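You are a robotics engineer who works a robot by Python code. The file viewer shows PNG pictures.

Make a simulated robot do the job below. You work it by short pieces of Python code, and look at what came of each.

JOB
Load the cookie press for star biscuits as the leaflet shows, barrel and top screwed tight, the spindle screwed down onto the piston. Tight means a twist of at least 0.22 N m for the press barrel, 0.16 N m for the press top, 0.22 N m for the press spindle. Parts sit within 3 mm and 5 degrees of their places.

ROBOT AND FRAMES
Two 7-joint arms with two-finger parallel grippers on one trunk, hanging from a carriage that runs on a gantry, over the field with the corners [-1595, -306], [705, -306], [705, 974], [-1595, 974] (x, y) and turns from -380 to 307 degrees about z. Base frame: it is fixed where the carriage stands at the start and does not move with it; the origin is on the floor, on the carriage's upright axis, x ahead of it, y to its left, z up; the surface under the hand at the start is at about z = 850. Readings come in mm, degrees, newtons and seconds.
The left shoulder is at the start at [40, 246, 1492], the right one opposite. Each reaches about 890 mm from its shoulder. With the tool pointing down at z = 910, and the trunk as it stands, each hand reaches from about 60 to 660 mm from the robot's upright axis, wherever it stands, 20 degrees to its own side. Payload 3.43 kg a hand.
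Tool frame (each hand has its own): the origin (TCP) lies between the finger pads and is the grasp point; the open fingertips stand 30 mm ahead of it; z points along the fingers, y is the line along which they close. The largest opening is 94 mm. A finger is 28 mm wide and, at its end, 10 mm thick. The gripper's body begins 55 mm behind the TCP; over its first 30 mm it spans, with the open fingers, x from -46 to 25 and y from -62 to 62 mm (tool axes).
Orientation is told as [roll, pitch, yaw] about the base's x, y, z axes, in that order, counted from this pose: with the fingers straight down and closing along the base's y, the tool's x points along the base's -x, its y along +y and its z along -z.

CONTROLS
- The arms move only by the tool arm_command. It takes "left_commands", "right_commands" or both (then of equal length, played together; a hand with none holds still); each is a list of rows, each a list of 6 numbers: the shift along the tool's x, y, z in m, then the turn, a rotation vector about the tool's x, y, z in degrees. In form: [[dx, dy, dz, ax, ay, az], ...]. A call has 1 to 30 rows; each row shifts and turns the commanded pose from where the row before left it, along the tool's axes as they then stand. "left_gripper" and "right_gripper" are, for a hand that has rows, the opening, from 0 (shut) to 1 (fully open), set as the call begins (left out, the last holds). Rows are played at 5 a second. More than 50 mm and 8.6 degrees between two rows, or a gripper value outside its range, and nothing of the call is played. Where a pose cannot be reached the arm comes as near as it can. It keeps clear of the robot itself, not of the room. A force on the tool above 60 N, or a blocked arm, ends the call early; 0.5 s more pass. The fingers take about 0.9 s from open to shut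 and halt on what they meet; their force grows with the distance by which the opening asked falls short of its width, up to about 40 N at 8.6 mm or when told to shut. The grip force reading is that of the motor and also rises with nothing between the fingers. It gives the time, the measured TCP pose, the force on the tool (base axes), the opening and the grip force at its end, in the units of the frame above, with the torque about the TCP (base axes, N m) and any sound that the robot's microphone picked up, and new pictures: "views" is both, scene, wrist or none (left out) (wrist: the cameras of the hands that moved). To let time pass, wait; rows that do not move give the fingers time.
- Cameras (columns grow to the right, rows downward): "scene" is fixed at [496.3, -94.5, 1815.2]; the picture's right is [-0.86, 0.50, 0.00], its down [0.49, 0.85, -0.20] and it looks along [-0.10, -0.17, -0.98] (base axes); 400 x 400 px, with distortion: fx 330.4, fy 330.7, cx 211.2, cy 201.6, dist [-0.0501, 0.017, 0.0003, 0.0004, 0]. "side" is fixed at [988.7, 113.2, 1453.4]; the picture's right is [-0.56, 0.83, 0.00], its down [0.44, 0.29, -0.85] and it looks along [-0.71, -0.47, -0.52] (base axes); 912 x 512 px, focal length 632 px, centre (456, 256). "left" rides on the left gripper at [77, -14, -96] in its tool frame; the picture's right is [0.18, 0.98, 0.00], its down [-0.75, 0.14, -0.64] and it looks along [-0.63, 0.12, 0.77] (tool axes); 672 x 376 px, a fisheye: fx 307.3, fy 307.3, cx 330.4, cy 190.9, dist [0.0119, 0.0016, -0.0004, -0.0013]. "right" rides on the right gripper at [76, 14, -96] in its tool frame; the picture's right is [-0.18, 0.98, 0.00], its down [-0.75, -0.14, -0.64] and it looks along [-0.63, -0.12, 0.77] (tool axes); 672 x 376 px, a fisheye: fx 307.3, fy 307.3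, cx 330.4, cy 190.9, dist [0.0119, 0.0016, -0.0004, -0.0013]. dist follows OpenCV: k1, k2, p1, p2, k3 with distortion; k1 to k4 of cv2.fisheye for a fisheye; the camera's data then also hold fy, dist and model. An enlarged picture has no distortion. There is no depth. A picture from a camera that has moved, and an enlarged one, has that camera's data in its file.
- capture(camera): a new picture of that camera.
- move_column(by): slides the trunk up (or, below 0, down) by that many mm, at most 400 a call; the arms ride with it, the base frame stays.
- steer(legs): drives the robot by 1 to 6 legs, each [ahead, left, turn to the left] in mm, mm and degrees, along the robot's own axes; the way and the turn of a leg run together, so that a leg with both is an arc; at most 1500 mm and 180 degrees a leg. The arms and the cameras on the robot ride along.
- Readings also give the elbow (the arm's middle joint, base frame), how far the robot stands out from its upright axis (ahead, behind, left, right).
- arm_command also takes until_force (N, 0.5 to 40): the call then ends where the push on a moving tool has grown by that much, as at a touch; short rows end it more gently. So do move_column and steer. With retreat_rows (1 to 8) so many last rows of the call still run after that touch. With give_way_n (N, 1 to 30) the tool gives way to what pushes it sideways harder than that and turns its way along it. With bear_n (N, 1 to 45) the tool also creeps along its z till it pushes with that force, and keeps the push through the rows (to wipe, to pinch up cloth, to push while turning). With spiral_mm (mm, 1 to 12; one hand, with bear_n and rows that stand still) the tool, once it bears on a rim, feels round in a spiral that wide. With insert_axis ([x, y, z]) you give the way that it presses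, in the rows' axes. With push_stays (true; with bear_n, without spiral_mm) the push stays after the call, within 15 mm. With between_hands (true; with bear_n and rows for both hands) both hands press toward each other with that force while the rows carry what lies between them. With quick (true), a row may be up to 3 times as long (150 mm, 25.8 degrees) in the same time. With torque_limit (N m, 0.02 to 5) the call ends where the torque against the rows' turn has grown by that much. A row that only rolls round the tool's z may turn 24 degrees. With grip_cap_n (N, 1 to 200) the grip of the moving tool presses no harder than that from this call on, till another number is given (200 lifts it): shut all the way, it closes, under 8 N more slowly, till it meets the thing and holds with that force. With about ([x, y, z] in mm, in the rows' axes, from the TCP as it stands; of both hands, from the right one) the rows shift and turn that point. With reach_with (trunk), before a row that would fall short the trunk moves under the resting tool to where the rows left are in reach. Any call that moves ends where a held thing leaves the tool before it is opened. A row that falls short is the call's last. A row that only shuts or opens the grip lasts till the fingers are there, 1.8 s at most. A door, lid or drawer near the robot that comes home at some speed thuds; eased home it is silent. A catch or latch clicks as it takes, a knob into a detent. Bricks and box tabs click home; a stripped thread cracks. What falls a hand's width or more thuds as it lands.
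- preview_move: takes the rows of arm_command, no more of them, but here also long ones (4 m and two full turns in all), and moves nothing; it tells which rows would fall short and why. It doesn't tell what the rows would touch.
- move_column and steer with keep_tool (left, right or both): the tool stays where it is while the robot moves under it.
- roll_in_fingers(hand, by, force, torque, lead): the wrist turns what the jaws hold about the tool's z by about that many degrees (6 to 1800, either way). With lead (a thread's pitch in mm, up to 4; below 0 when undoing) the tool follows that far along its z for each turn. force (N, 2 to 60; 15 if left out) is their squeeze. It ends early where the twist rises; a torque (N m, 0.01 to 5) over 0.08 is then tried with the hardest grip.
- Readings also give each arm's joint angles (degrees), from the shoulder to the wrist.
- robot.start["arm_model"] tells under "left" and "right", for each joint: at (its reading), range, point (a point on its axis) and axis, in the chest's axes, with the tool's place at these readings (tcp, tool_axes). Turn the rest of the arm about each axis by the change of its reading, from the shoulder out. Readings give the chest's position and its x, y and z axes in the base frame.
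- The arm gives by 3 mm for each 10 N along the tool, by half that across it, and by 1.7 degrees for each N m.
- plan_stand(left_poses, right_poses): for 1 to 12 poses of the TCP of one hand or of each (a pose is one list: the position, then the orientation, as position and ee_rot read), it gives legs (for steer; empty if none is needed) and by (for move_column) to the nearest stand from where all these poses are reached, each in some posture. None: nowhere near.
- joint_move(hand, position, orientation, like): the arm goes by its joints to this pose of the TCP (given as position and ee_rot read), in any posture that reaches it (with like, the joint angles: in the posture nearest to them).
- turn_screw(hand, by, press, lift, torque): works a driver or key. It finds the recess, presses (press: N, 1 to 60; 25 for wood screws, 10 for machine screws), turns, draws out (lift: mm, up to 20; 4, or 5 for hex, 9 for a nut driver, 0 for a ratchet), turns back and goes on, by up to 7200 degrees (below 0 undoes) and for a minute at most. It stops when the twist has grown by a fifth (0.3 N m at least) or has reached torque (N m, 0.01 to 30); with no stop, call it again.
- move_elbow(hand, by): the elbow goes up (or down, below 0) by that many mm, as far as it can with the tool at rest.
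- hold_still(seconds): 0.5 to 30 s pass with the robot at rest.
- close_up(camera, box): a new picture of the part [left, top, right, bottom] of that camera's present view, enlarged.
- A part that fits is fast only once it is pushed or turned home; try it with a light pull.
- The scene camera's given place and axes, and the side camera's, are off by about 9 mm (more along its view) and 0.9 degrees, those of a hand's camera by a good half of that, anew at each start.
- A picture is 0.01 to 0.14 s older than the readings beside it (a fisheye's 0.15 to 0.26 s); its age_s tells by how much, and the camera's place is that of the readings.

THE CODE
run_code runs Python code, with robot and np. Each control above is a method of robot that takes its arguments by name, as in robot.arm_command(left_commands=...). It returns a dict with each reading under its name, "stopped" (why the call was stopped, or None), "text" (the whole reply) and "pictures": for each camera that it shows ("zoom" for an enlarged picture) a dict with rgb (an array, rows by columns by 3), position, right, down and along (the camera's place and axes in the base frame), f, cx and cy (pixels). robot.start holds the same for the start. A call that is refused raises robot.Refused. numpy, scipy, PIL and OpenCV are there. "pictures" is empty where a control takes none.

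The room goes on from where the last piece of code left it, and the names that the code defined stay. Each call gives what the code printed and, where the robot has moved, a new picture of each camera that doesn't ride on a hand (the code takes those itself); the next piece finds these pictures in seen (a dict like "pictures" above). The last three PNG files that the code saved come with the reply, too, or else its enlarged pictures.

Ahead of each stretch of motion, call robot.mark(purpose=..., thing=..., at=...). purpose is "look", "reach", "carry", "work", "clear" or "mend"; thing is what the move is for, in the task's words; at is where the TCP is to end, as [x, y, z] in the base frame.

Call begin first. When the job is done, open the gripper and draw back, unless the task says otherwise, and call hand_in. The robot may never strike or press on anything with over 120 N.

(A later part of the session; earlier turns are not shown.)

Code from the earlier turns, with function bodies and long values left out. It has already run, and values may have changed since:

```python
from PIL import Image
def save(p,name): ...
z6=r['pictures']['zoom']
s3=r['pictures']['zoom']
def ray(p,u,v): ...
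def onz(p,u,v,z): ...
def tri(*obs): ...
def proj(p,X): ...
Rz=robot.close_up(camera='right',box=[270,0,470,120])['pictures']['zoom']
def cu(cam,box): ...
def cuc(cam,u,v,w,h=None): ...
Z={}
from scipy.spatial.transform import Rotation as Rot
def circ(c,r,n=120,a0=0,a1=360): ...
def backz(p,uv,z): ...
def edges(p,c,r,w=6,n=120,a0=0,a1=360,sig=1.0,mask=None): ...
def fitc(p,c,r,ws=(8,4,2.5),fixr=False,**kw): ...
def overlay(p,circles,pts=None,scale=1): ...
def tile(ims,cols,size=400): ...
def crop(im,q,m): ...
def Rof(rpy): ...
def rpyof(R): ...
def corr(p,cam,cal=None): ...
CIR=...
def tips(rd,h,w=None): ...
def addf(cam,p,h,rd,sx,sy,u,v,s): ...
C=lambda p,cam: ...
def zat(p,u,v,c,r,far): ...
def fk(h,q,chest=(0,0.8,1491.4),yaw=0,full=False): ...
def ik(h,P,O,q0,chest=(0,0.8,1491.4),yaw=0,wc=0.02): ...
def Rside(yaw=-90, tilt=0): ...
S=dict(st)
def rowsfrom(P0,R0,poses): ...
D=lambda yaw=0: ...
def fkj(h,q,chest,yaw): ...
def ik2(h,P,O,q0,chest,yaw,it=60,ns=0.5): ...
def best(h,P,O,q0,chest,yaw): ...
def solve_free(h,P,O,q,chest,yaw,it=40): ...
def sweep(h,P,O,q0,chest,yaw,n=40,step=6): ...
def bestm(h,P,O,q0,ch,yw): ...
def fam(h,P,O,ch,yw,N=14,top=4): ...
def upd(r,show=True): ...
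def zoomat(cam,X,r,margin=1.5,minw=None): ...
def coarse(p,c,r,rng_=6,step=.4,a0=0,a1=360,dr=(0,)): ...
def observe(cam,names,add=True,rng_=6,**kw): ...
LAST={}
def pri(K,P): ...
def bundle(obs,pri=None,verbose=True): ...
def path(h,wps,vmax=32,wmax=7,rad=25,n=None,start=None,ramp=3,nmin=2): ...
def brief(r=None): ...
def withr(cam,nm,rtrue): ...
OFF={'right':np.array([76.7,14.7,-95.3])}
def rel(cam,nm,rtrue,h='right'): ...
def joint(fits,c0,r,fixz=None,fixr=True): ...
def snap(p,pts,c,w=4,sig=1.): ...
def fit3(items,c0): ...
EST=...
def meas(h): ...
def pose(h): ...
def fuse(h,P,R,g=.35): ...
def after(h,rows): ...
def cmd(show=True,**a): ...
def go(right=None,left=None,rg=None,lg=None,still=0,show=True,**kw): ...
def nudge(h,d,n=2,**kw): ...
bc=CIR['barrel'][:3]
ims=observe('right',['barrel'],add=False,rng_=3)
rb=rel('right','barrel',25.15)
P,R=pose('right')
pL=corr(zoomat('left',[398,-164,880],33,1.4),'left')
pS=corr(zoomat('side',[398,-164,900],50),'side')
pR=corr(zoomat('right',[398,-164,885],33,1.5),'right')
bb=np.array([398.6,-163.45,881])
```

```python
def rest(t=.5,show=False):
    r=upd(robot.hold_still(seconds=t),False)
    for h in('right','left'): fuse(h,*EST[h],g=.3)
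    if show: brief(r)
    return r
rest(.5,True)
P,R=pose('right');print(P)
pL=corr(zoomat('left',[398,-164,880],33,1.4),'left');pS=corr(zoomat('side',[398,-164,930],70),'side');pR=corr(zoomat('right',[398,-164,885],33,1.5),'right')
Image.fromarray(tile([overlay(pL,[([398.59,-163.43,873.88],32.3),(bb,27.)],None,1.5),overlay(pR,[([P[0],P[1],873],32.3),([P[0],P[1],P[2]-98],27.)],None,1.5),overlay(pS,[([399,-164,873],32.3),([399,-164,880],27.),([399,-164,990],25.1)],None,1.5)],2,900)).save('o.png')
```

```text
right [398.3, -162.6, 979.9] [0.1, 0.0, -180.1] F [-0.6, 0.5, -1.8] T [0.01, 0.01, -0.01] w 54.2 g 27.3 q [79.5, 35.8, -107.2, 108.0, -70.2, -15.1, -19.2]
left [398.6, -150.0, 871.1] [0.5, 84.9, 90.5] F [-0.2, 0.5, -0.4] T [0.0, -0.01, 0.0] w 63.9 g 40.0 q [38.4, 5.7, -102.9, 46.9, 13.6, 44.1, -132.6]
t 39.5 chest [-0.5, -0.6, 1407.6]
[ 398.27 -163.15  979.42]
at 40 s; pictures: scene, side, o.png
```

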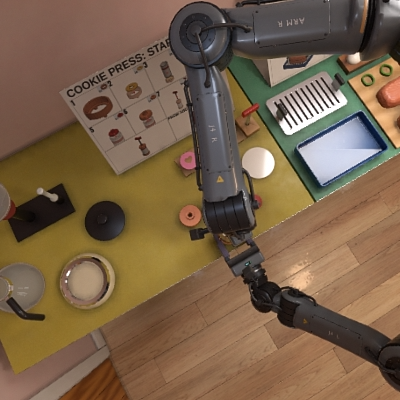

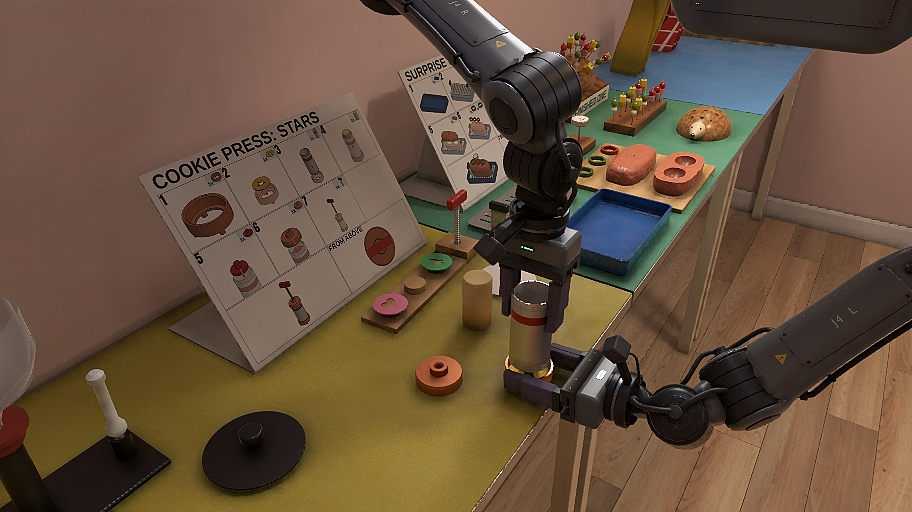

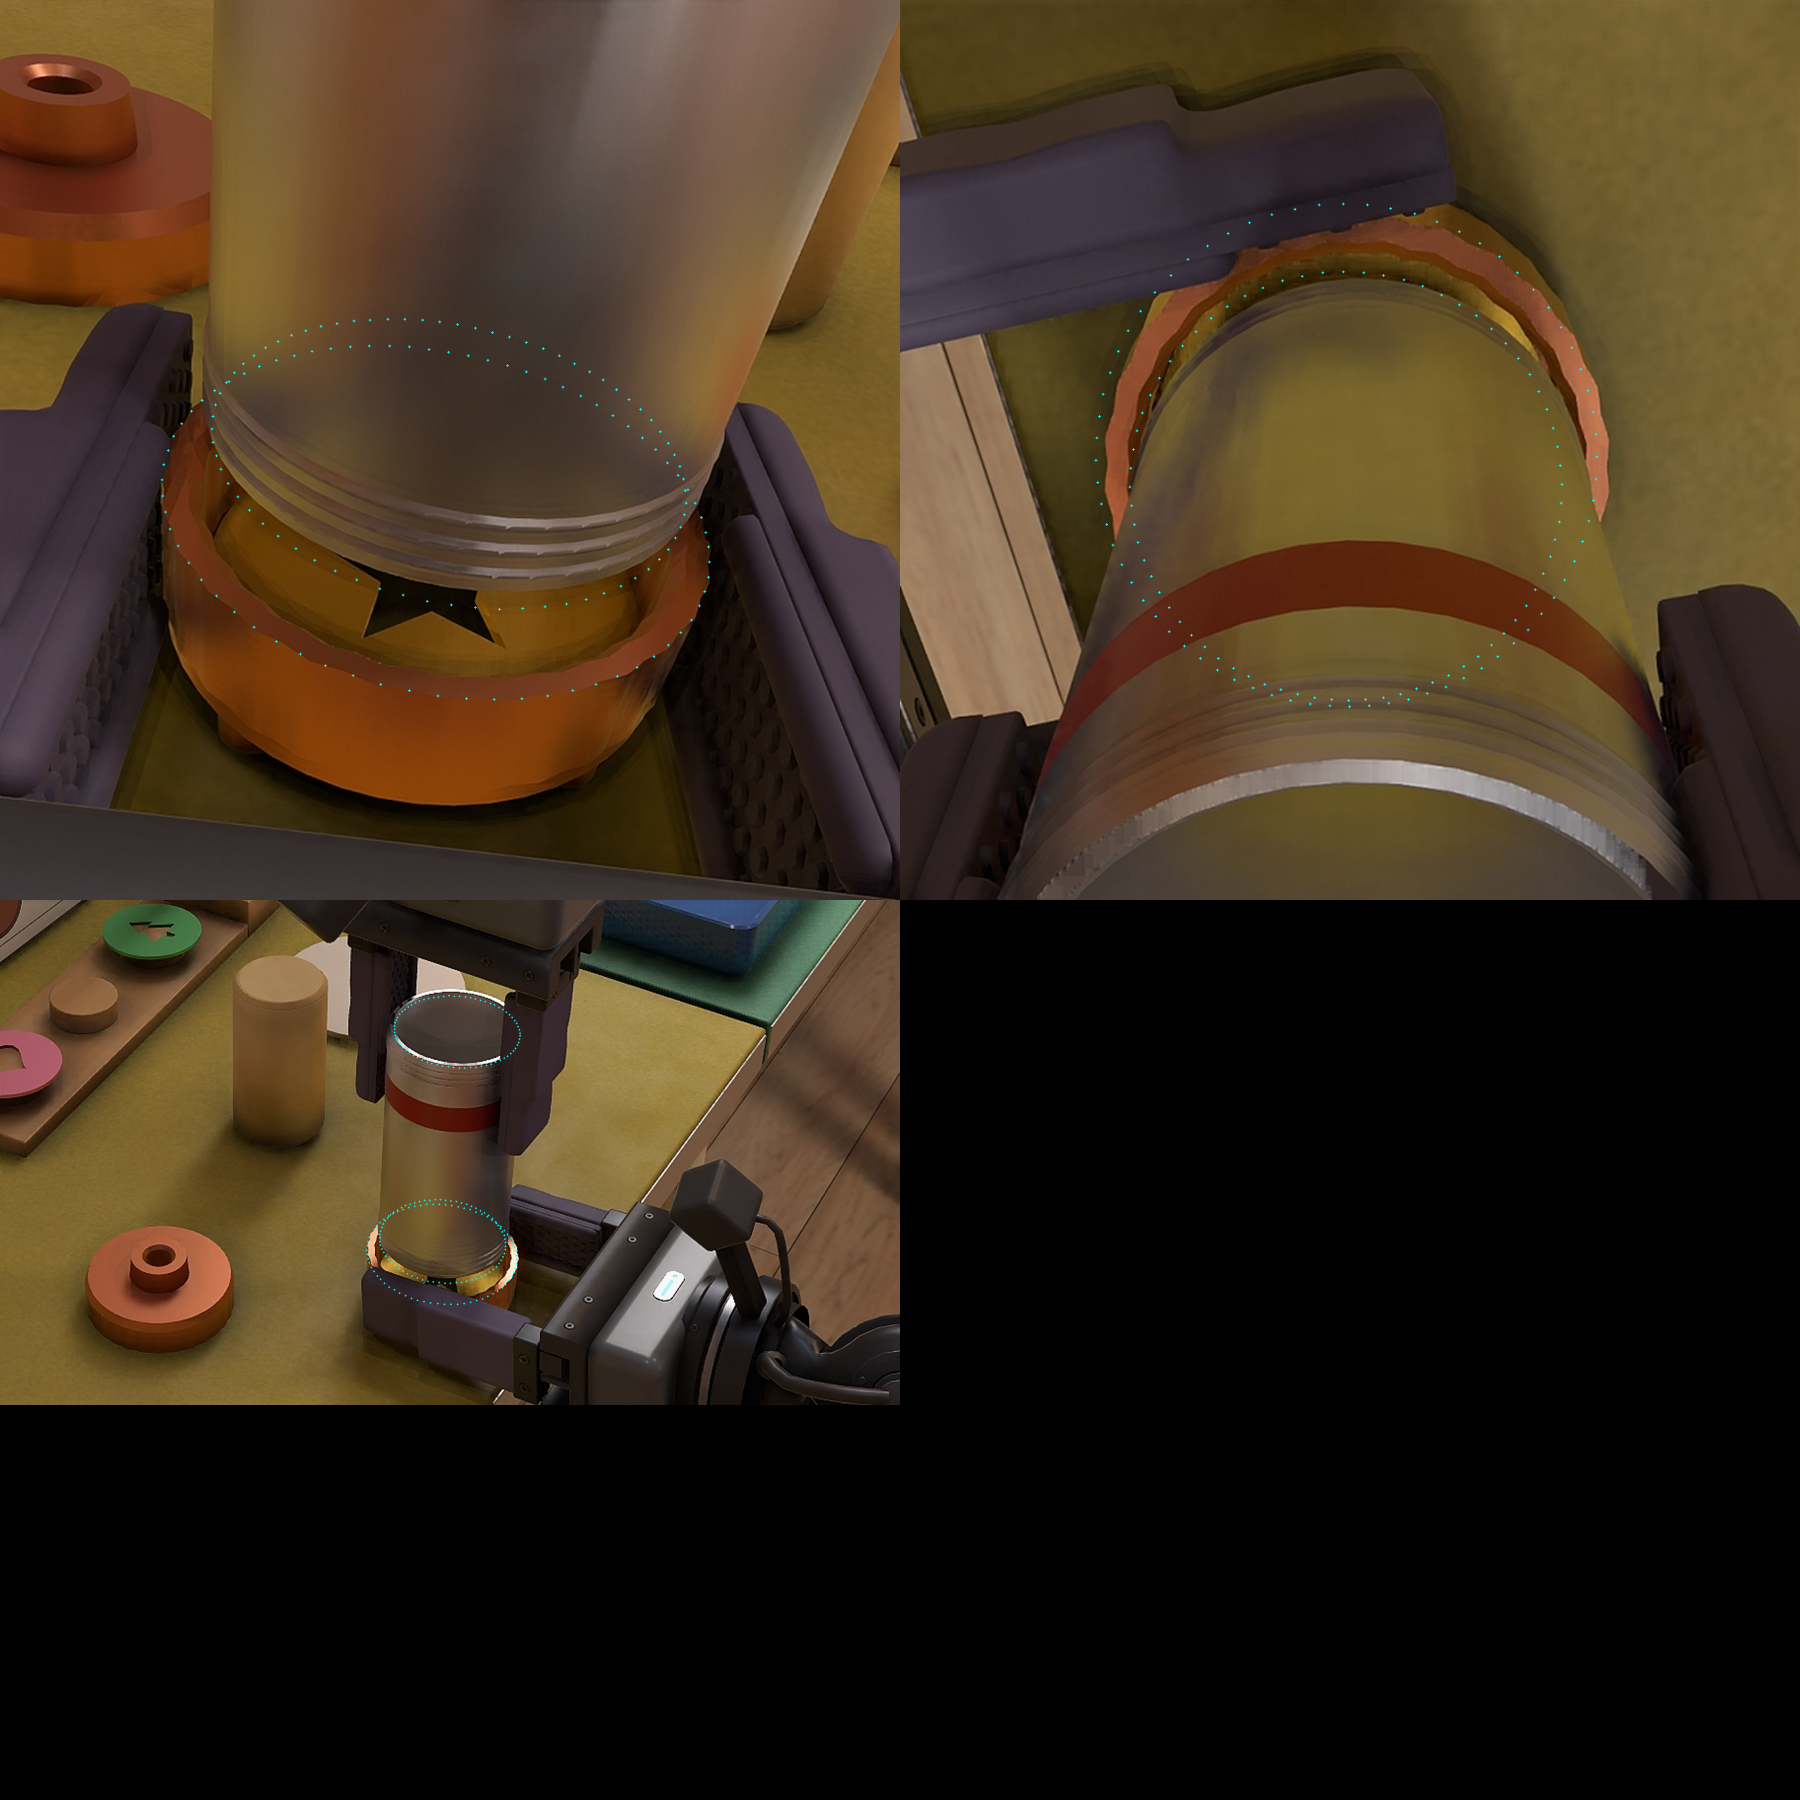

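```python
R=pose('right')[1]
rows=[[*(R.T@np.array([.1,-.25,-3.])/1000),0,0,0]]*2+[[0,0,.0018,0,0,0]]*11
r=cmd(right_commands=[[float(a) for a in x] for x in rows],until_force=5)
def look(X,r=36,cams=('left','right','side'),m=1.5):
    ps=[zoomat(c,X,r,m) for c in cams]
    Image.fromarray(tile([np.array(p['rgb']) for p in ps if p is not None],len(cams),640)).save('o.png');return [corr(p,c) if p is not None else None for p,c in zip(ps,cams)]
ps=look([398,-164,875])
```

```text
stopped in row 9 (right hand): the force on the tool changed by as much as was asked; the commanded pose now lies on the row's line, as far along as the tool got STOP stopped in row 9 (right hand): the force on the tool changed by as much as was asked; the commanded pose now lies on the row's line, as far along as the tool got
right [398.2, -164.1, 967.4] [0.1, -0.1, -180.1] F [-0.9, -0.7, 0.1] T [0.0, -0.02, -0.04] w 54.2 g 27.3 q [78.1, 35.3, -107.7, 106.4, -68.9, -16.1, -20.4]
left [398.8, -150.0, 871.1] [0.8, 84.9, 90.7] F [0.8, -0.2, 0.9] T [-0.03, 0.04, 0.06] w 63.9 g 39.7 q [38.3, 5.7, -102.9, 46.8, 13.6, 44.1, -132.5]
t 41.8 chest [-0.5, -0.6, 1407.6]
at 42 s; pictures: scene, side, o.png
```

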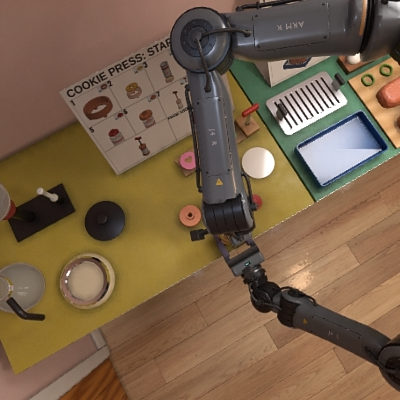

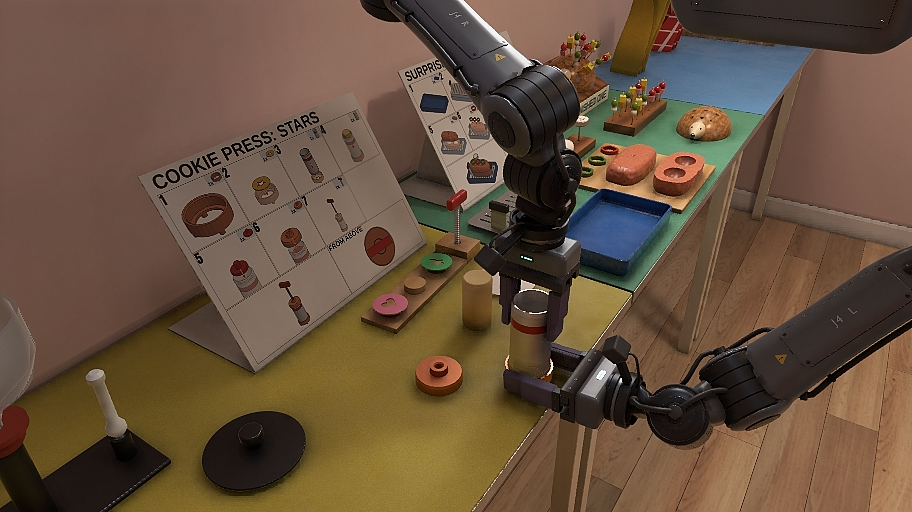

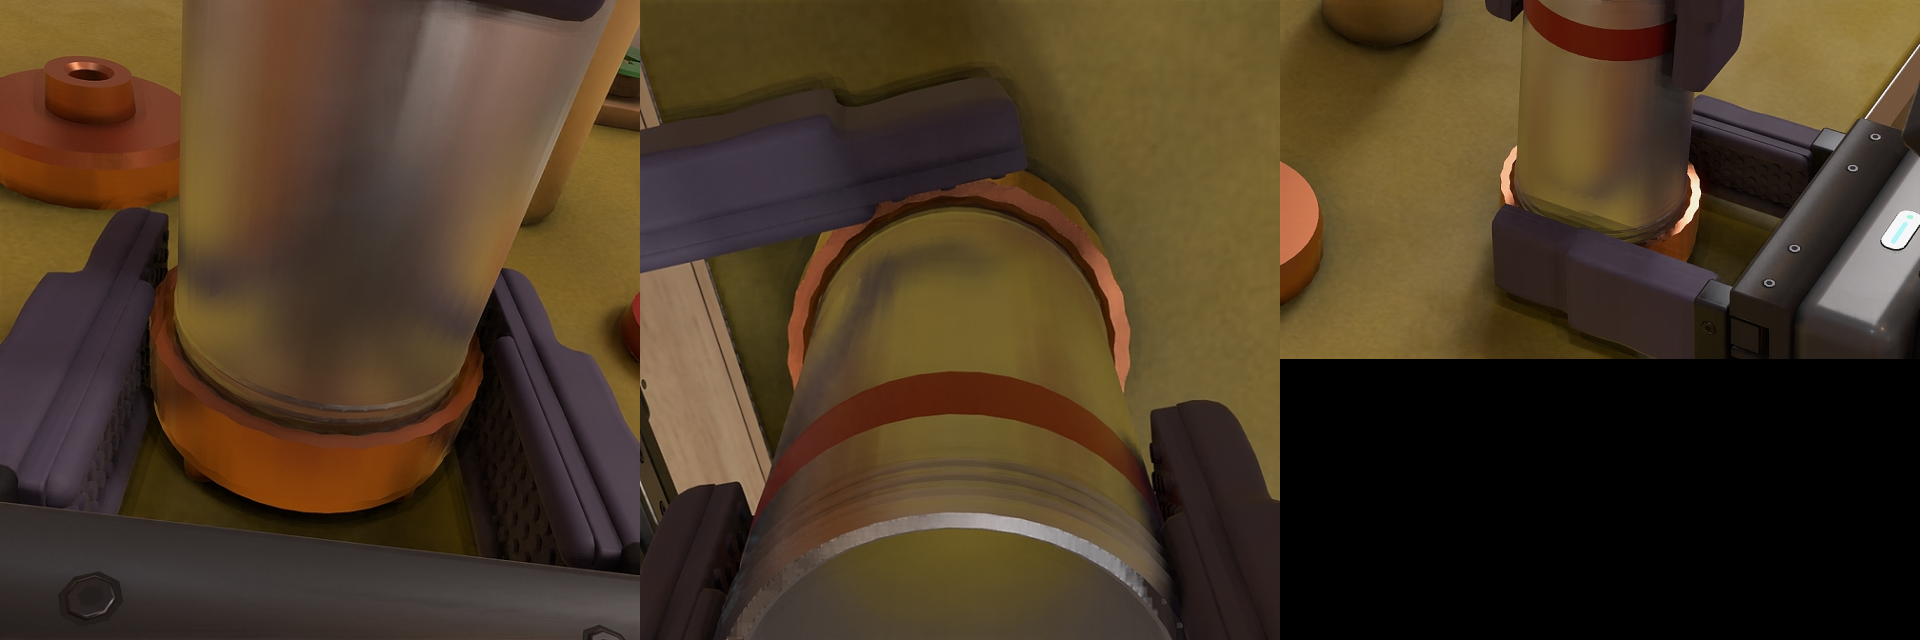

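```python
def ztop(nm='barrelW',z=975,r=25.15,rng_=4):
    """height of the barrel's rim from the side camera, taking its axis as known"""
    p=corr(zoomat('side',[399,-164,z],36),'side');c,r_=coarse(p,[399,-164,z],r,rng_,.3);c,r_,E,m=fitc(p,c,r,ws=(3,2))
    o=p['position'];d=c-o;t=((np.array([399,-164])-o[:2])@d[:2])/(d[:2]@d[:2]);return o+t*d,r_*t,m,overlay(p,[],E)
a=ztop(z=978.5);print(a[:3])
robot.mark(purpose='work',thing='press barrel',at=[398.3,-164,958])
r=upd(robot.roll_in_fingers(hand='right',by=400,force=20,torque=0.32,lead=3),False);brief(r);EST['right']=meas('right')
b=ztop(z=975.5);print(b[:3])
Image.fromarray(tile([a[3],b[3],np.array(robot.capture(camera='left')['pictures']['left']['rgb'])],3,640)).save('o.png')
```

```text
(array([ 398.88, -163.75,  978.46]), np.float64(25.123330828897277), 0.005179499820521016)
 
right [397.8, -164.0, 963.1] [0.0, -0.5, 139.6] F [0.3, 0.0, 0.5] T [-0.04, 0.01, 0.03] w 69.3 g 0.2 q [63.0, 37.3, -87.6, 104.1, -80.7, -23.5, 14.6]
left [398.6, -150.0, 871.1] [0.4, 84.9, 90.5] F [0.6, 0.2, 0.2] T [-0.01, 0.01, -0.02] w 63.9 g 39.8 q [38.5, 6.1, -102.9, 47.6, 13.6, 43.7, -132.5]
t 68.2 chest [-0.2, -0.7, 1408.6]
(array([ 399.56, -165.17,  974.47]), np.float64(25.258651031512304), 0.15449336443445638)
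at 68 s; pictures: scene, side, o.png
```

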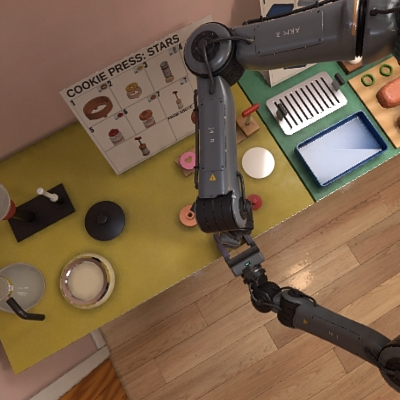

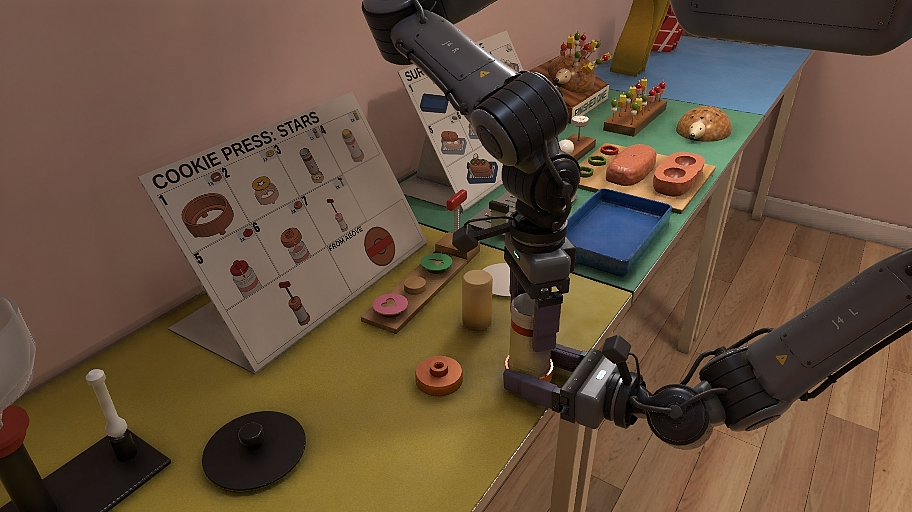

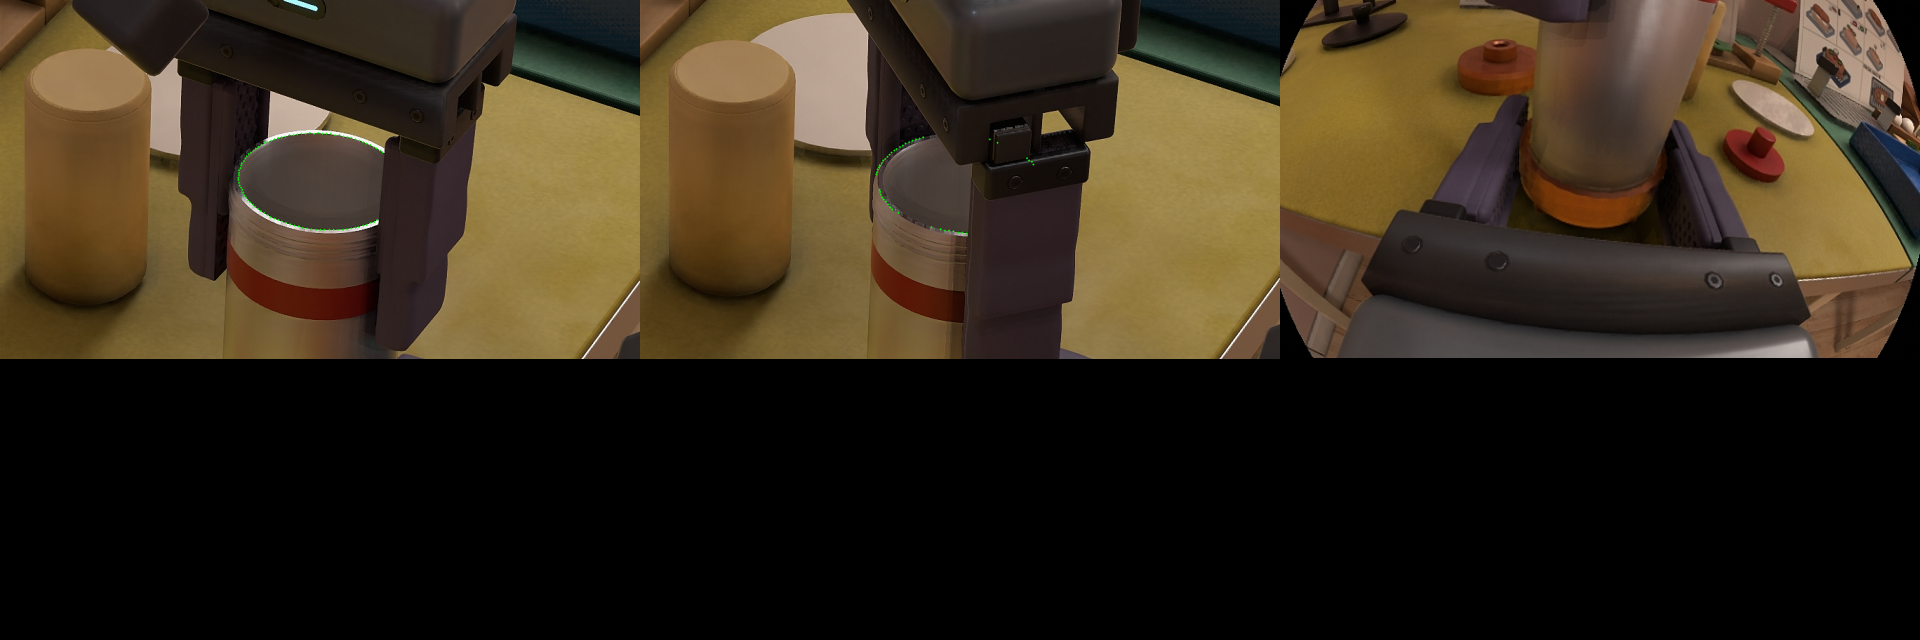

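```python
print(r['text']); print({k:v for k,v in r.items() if k not in S or 'roll' in k})
```

```text
time_s: 68.2
left_position: [398.6, -150.0, 871.1]
left_ee_rot: [0.4, 84.9, 90.5]
left_ft_force: [0.6, 0.2, 0.2]
left_mean force: [-0.34, -0.28, 0.25]
left_wrist_torque: [-0.01, 0.01, -0.02]
left_width: 63.9
left_gripper_force: 39.8
left_joint angles: [38.5, 6.1, -102.9, 47.6, 13.6, 43.7, -132.5]
left_elbow: [246.4, 255.0, 1137.1]
right_position: [397.8, -164.0, 963.1]
right_ee_rot: [0.0, -0.5, 139.6]
right_ft_force: [0.3, 0.0, 0.5]
right_mean force: [0.06, 0.14, -0.17]
right_wrist_torque: [-0.04, 0.01, 0.03]
right_width: 69.3
right_gripper_force: 0.2
right_joint angles: [63.0, 37.3, -87.6, 104.1, -80.7, -23.5, 14.6]
right_elbow: [297.6, -427.7, 1278.5]
trunk travel left (down, up): [-642.0, 139.0]
robot x, y, heading: [3.7, 0.1, 0.1]
stands out: [492.0, 94.0, 331.0, 494.0]
chest position: [-0.2, -0.7, 1408.6]
chest axes: [[1.0, 0.0, 0.0], [0.0, 1.0, 0.0], [0.0, 0.0, 1.0]]
fingers rolled: 400.0
strokes: 4
{'fingers rolled': 400.0}
at 68 s; pictures: none, as the robot has not moved
```

```python
r=upd(robot.roll_in_fingers(hand='right',by=900,force=20,torque=0.32,lead=3),False);print(r['text']);EST['right']=meas('right')
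b=ztop(z=970);print(b[:3])
Image.fromarray(tile([b[3],np.array(zoomat('left',[398,-164,875],36)['rgb'])],2,640)).save('o.png')
```

```text
time_s: 101.7
left_position: [398.6, -150.0, 871.1]
left_ee_rot: [0.5, 84.7, 90.5]
left_ft_force: [-0.7, 0.3, 1.0]
left_mean force: [-0.83, 0.32, 0.77]
left_wrist_torque: [0.07, -0.01, -0.03]
left_width: 64.0
left_gripper_force: 40.1
left_joint angles: [38.6, 6.1, -103.0, 47.7, 13.5, 43.6, -132.5]
left_elbow: [248.6, 254.0, 1135.3]
right_position: [396.9, -163.5, 958.4]
right_ee_rot: [0.0, -0.7, 164.5]
right_ft_force: [-0.7, -0.2, -0.9]
right_mean force: [0.67, -0.48, 0.11]
right_wrist_torque: [0.0, 0.03, -0.04]
right_width: 68.9
right_gripper_force: 0.1
right_joint angles: [65.1, 36.9, -91.0, 103.7, -78.8, -22.3, -9.8]
right_elbow: [304.0, -424.1, 1285.4]
trunk travel left (down, up): [-640.0, 141.0]
robot x, y, heading: [3.7, 0.1, 0.1]
stands out: [497.0, 94.0, 331.0, 491.0]
chest position: [-0.2, -0.7, 1408.6]
chest axes: [[1.0, 0.0, 0.0], [0.0, 1.0, 0.0], [0.0, 0.0, 1.0]]
fingers rolled: 314.0
strokes: 5
stopped: the twist at the wrist rose to the torque asked for
(array([ 398.88, -163.76,  970.64]), np.float64(25.075854807093275), 0.06401435217881257)
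at 102 s; pictures: scene, side, o.png
```

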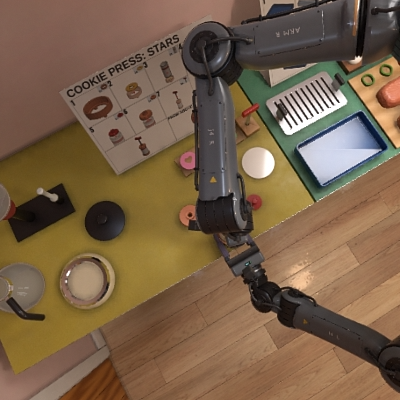

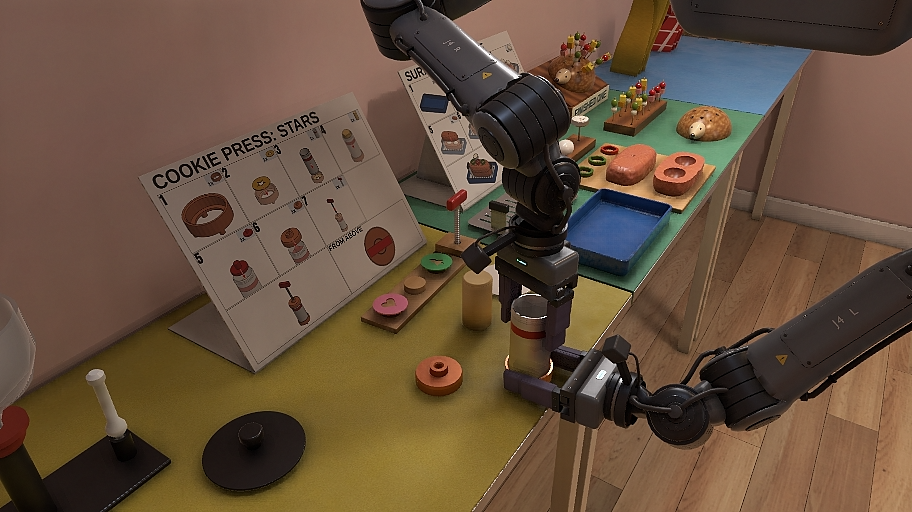

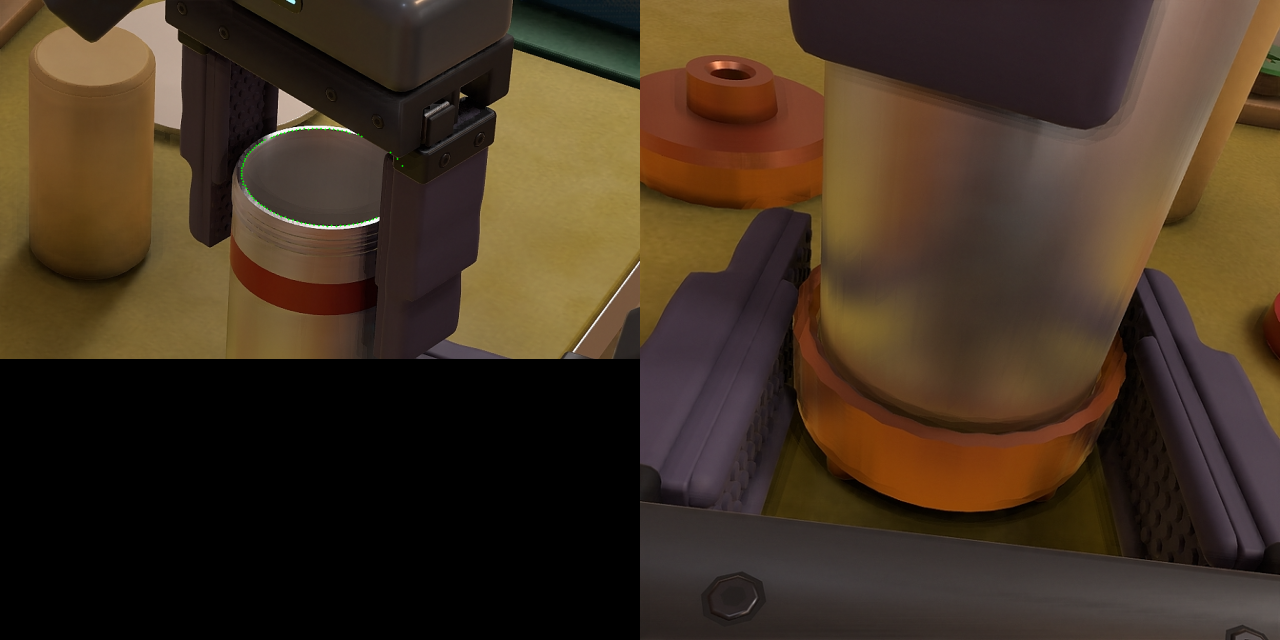

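```python
CIR['barrelW']=np.array([398.7,-163.9,970.3,25.15])
ims=observe('right',['barrelW'],add=False,rng_=3);print(rel('right','barrelW',25.15),withr('right','barrelW',25.15))
its=[]
for nm,p in[('side',z6),('right',Rz),('scene',s3),('side',Z['side_pis'])]:
    pc=corr(p,nm);c,r_=coarse(pc,[331.5,-288,932.7],20.1,3,.25);c,r_,E,m=fitc(pc,c,20.1,ws=(2,1.5));print(nm,c,r_,m);its.append((pc,E))
dc=joint(its,[331.5,-288,932.7],20.1,fixr=False);print(dc)
CIR['dough']=dc
seq=[([398,-164,1008],D(180)),([dc[0],dc[1],1008],D(180)),([dc[0],dc[1],949],D(180)),([dc[0],dc[1],1085],D(180)),([398,-164,1085],D(180)),([398,-164,1002],D(180))]
print(robot.preview_move(right_commands=rowsfrom(*pose('right'),seq))['text'])
robot.mark(purpose='reach',thing='dough',at=[float(dc[0]),float(dc[1]),949])
P,R=pose('right')
r=go(right=path('right',[([P[0],P[1],1018],R),([dc[0],dc[1],1018],D(180)),([dc[0],dc[1],949],D(180))],vmax=30,rad=16),rg=0.72,still=1)
ims=observe('right',['dough'],add=False,rng_=3);print(rel('right','dough',dc[3]))
ims.append(np.array(zoomat('side',dc[:3],50)['rgb']))
Image.fromarray(tile(ims,2,640)).save('o.png')
```

```text
barrelW right [ 396.92 -165.1   970.3 ] 25.37 d [-1.78 -1.2   0.  ] 111 0.03 True
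[ 0.52 -0.96 11.71] [ 397.52 -165.39  971.05]
side [ 331.91 -289.28  932.7 ] 20.269250608034636 0.14853115069301737
right [ 332.72 -288.37  932.7 ] 20.362802569178683 0.023960192640339883
scene [ 331.87 -288.73  932.7 ] 20.752841857105665 0.19663536539554727
side [ 331.9 -289.1  932.7] 20.171555412396213 0.12474997795488107
[ 332.63 -288.65  933.28   20.3 ]
every row is in reach
 
right [331.8, -287.8, 948.3] [-0.1, 0.1, 180.0] F [0.3, 0.3, -0.6] T [0.03, 0.0, -0.02] w 68.1 g 0.2 q [78.9, 58.5, -115.7, 118.5, -60.7, -21.1, -34.1]
left [398.6, -150.2, 871.1] [0.5, 84.7, 90.5] F [-0.2, 0.2, 0.9] T [0.04, -0.03, 0.0] w 64.0 g 39.4 q [38.9, 6.6, -103.1, 48.9, 13.5, 43.0, -132.4]
t 104.4 chest [0.3, -0.6, 1405.4]
dough right [ 334.37 -288.78  933.28] 19.92 d [ 1.75 -0.13  0.  ] 62 0.07 True
[  0.45   0.21 -18.69]
at 104 s; pictures: scene, side, o.png
```

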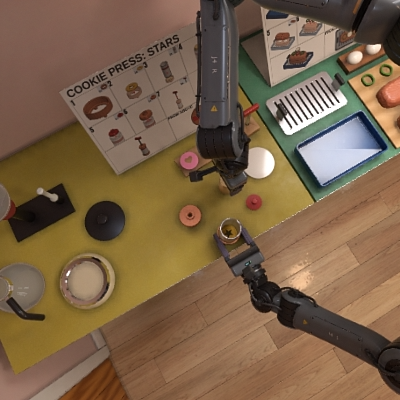

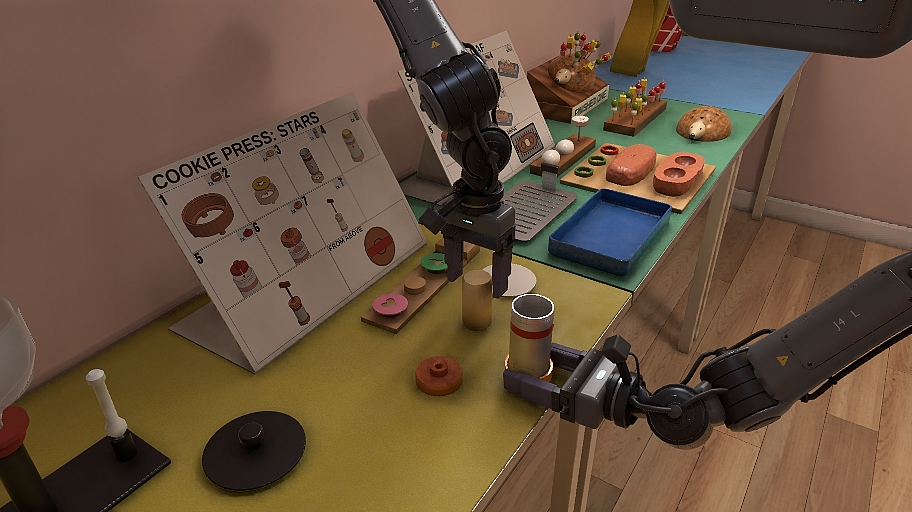

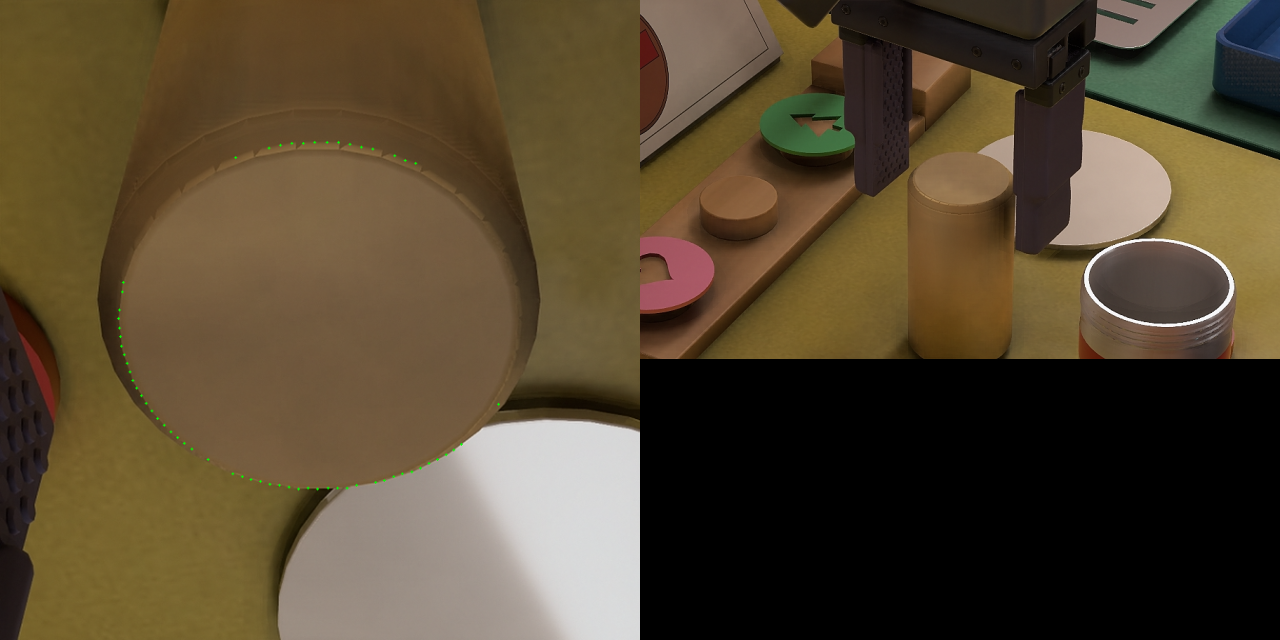

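```python
its=[]
for cam in('side','scene'):
    pc=corr(zoomat(cam,[398.7,-164,970],27),cam);c,r_=coarse(pc,[398.7,-164,970],25.1,3,.25);c,r_,E,m=fitc(pc,c,25.1,ws=(2,1.5));its.append((pc,E));print(cam,c,r_,m)
bw=joint(its,[398.7,-164,970],25.1,fixr=False);print('barrel rim',bw)
P,R=pose('right')
r=go(right=[(P+[0.6,0,0],D(180))],rg=0,still=5,grip_cap_n=8)
robot.mark(purpose='carry',thing='dough',at=[398.5,-164,1002])
P,R=pose('right')
if 38<S['right_width']<47:
    r=go(right=path('right',[([P[0],P[1],1092],D(180)),([398.5,-164,1092],D(180)),([398.5,-164,1078],D(180))],vmax=28,rad=22),still=2)
P,R=pose('right')
ps=look([398,-164,975],r=34,cams=('right','side'))
```

```text
side [ 398.1  -164.27  970.  ] 25.118283585087138 0.010332944981378489
scene [ 397.47 -164.35  970.  ] 25.112577516717835 0.00912504018525695
barrel rim [ 397.45 -164.47  969.51   25.14]
 
right [331.9, -288.0, 948.5] [-0.1, 0.1, 180.0] F [0.0, 0.0, -0.6] T [-0.02, -0.06, 0.01] w 50.6 g 0.1 q [78.9, 58.5, -115.7, 118.5, -60.7, -21.2, -34.1]
left [398.6, -150.1, 871.1] [0.5, 84.7, 90.5] F [0.3, 0.4, 0.8] T [0.05, -0.02, 0.01] w 64.0 g 39.5 q [38.9, 6.6, -103.1, 48.9, 13.5, 43.0, -132.4]
t 106.1 chest [0.3, -0.6, 1405.4]
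at 106 s; pictures: scene, side, o.png
```

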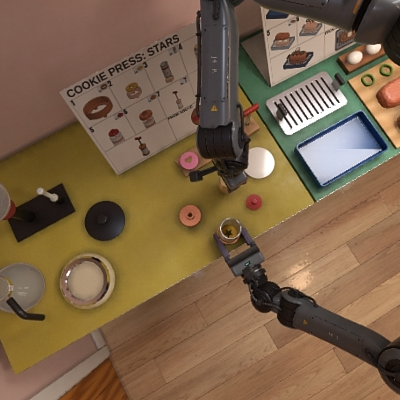

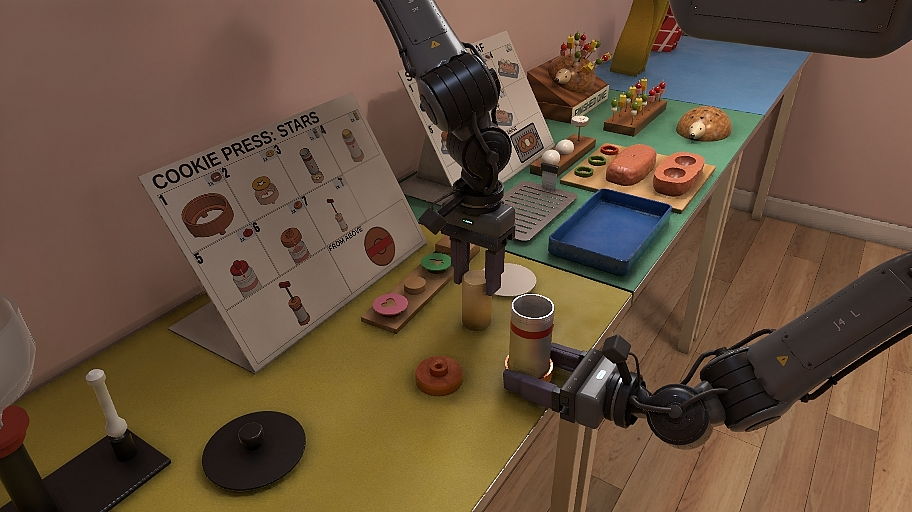

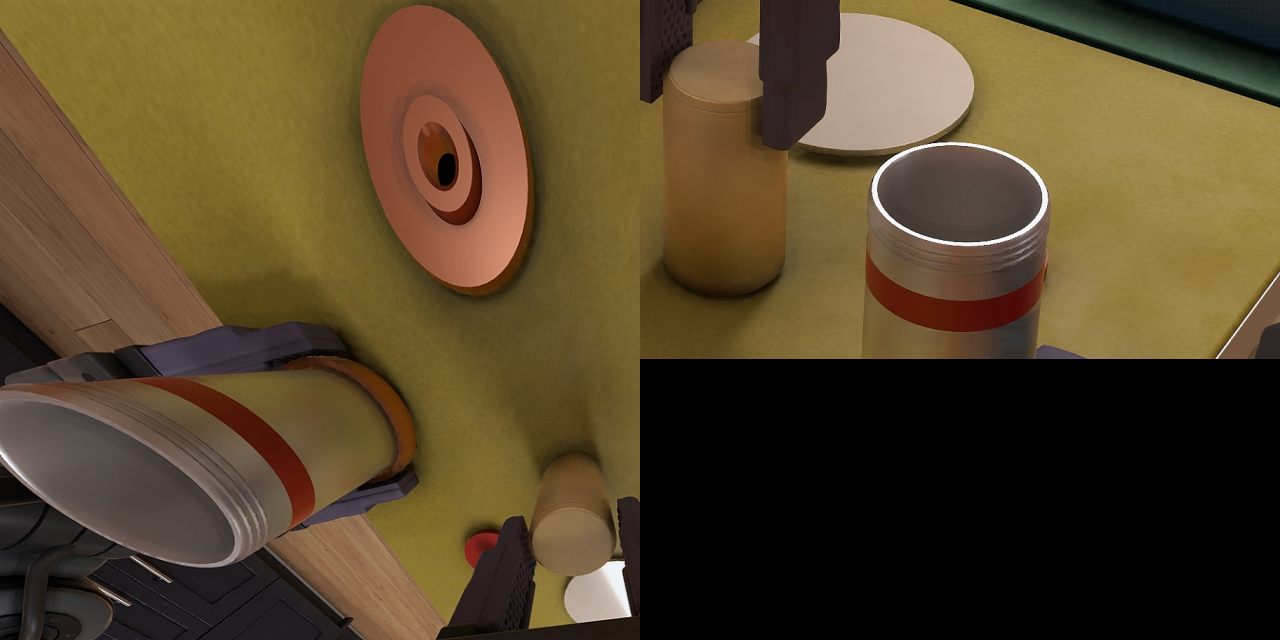

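```python
WB=np.array([397.9,-164.4])
robot.mark(purpose='reach',thing='dough',at=[332,-288,948.5])
r=go(rg=0,still=3,grip_cap_n=8)
if S['right_gripper_force']<5: r=go(rg=0,still=3,grip_cap_n=8)
robot.mark(purpose='carry',thing='dough',at=[398,-164.4,1002])
P,R=pose('right')
if 38<S['right_width']<47 and S['right_gripper_force']>5:
    r=go(right=path('right',[([P[0],P[1],1092],D(180)),([*WB,1092],D(180)),([*WB,1078],D(180))],vmax=28,rad=22),still=2)
P,R=pose('right')
ps=look([398,-164,975],r=34,cams=('right','side'))
```

```text
right [331.9, -287.9, 948.5] [-0.1, 0.1, 180.0] F [-0.8, 0.2, -0.4] T [0.02, -0.03, 0.02] w 44.6 g 10.6 q [78.9, 58.5, -115.7, 118.5, -60.7, -21.2, -34.1]
left [398.7, -150.1, 871.1] [0.5, 84.7, 90.5] F [0.9, -0.9, 0.4] T [-0.01, 0.0, 0.0] w 64.0 g 39.6 q [38.9, 6.6, -103.1, 48.9, 13.5, 43.0, -132.4]
t 107.2 chest [0.3, -0.6, 1405.4]
 
right [400.6, -165.1, 1078.5] [0.0, 0.0, 179.9] F [1.1, -0.3, -1.3] T [-0.02, -0.02, 0.02] w 44.6 g 10.7 q [98.5, 36.3, -112.9, 117.9, -71.1, -2.0, -10.0]
left [398.9, -149.7, 871.1] [0.4, 84.7, 90.4] F [1.2, 0.0, 0.0] T [0.04, 0.0, 0.02] w 64.0 g 39.6 q [38.4, 5.8, -102.9, 47.0, 13.6, 44.0, -132.5]
t 110.4 chest [0.6, 0.1, 1409.2]
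at 110 s; pictures: scene, side, o.png
```

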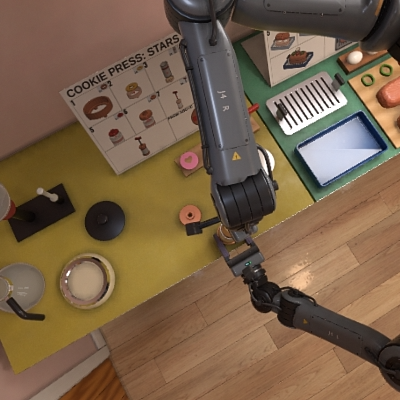

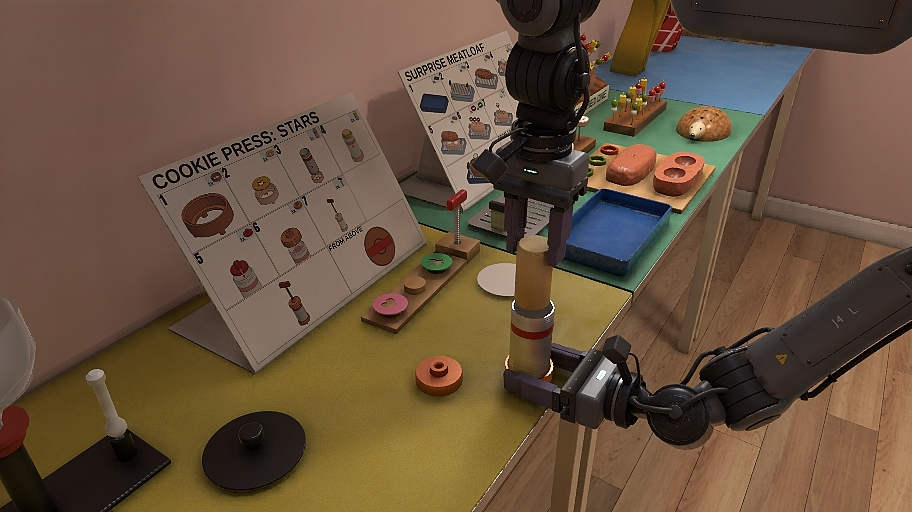

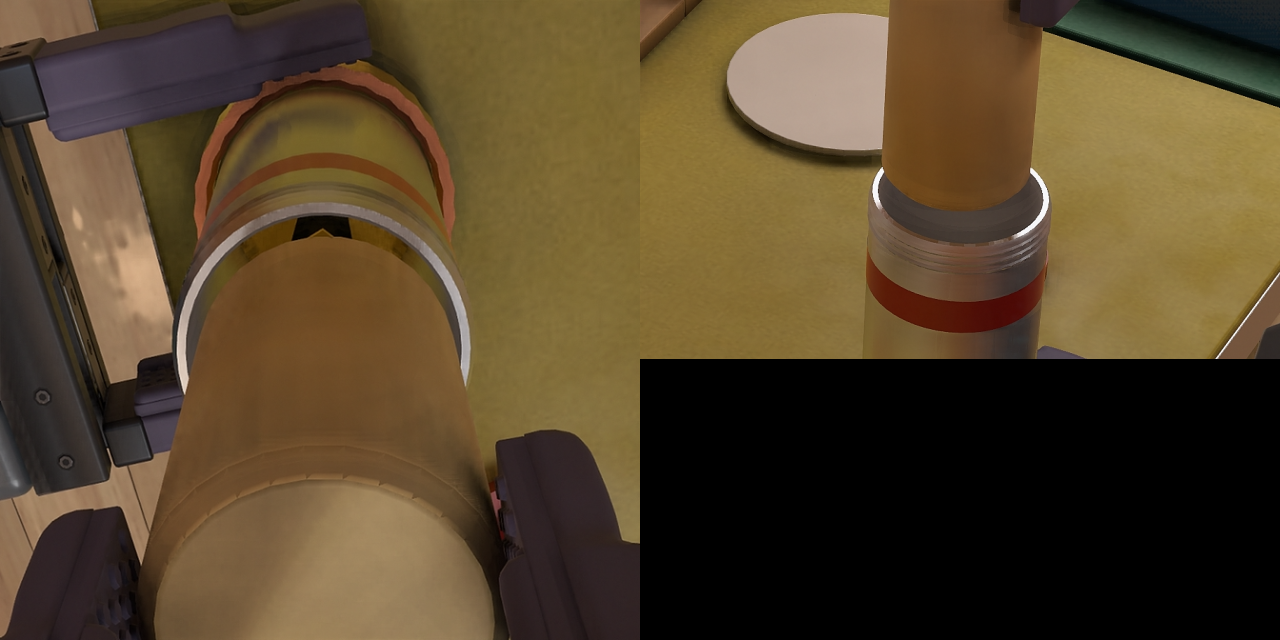

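```python
CIR['barrelW']=np.array([399.5,-164.5,969.7,25.15])
ims=observe('right',['barrelW'],add=False,rng_=3,a0=-75,a1=75);rb=rel('right','barrelW',25.15);print(rb,LAST['barrelW'][0]-meas('right')[0],EST['right'][0])
Image.fromarray(ims[0]).save('o.png')
c=LAST['barrelW'][0];p=LAST['barrelW'][2];Pc=np.array(p['position'])-pose('right')[1]@OFF['right'];print(c-Pc)
```

```text
barrelW right [ 397.22 -163.91  969.7 ] 25.33 d [-2.28  0.59  0.  ] 120 0.0 True
[  -2.05    0.51 -108.43] [  -3.38    1.19 -108.8 ] [ 398.84 -164.65 1078.17]
[  -2.59    0.62 -109.9 ]
at 110 s; pictures: o.png
```

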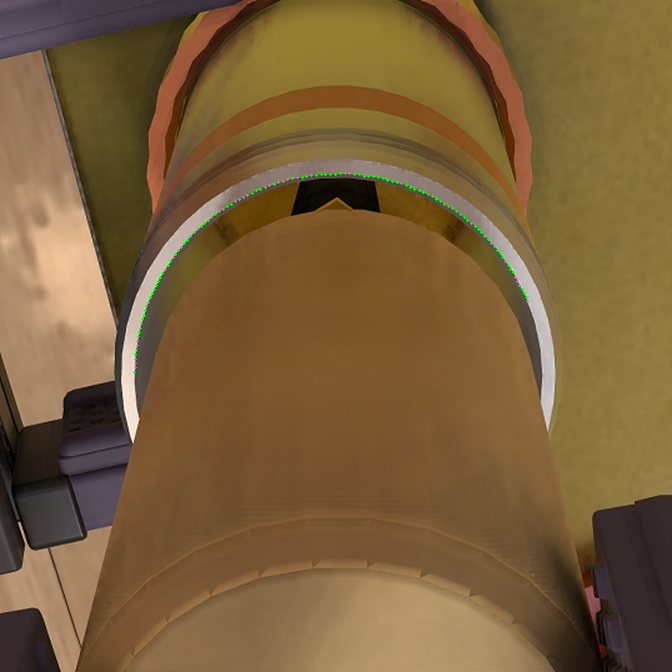

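```python
R=pose('right')[1]
rows=[[*(R.T@np.array([-2.1,.6,-3.])/1000),0,0,0]]+[[0,0,.0049,0,0,0]]*15
r=cmd(right_commands=[[float(a) for a in x] for x in rows],until_force=5)
if not r.get('stopped'):
    robot.mark(purpose='clear',thing='dough',at=[398,-164.4,1002])
    r=go(rg=0.6,still=3,grip_cap_n=12)
ps=look([398,-164,960],r=34,cams=('right','side'))
```

```text
right [397.4, -165.2, 1001.4] [0.0, 0.0, 179.9] F [-0.6, -0.2, -1.4] T [-0.01, -0.03, 0.03] w 44.6 g 10.6 q [90.3, 33.8, -117.5, 111.6, -64.3, -9.4, -14.3]
left [398.7, -149.9, 871.1] [0.4, 84.7, 90.5] F [1.0, 0.5, 0.8] T [0.04, -0.03, -0.03] w 64.0 g 39.9 q [38.4, 5.9, -103.0, 47.1, 13.6, 43.9, -132.5]
t 114.0 chest [0.6, -0.0, 1408.9]
 
right [397.4, -165.2, 1001.5] [0.0, 0.0, 180.0] F [0.4, 0.1, 0.3] T [0.0, -0.02, 0.0] w 56.6 g 0.1 q [90.3, 33.8, -117.5, 111.6, -64.3, -9.4, -14.3]
left [398.7, -149.9, 871.1] [0.4, 84.7, 90.4] F [0.5, 0.4, 0.6] T [0.07, -0.03, 0.0] w 64.0 g 39.6 q [38.4, 5.9, -103.0, 47.1, 13.6, 43.9, -132.5]
t 115.2 chest [0.6, -0.0, 1408.9]
at 115 s; pictures: scene, side, o.png
```

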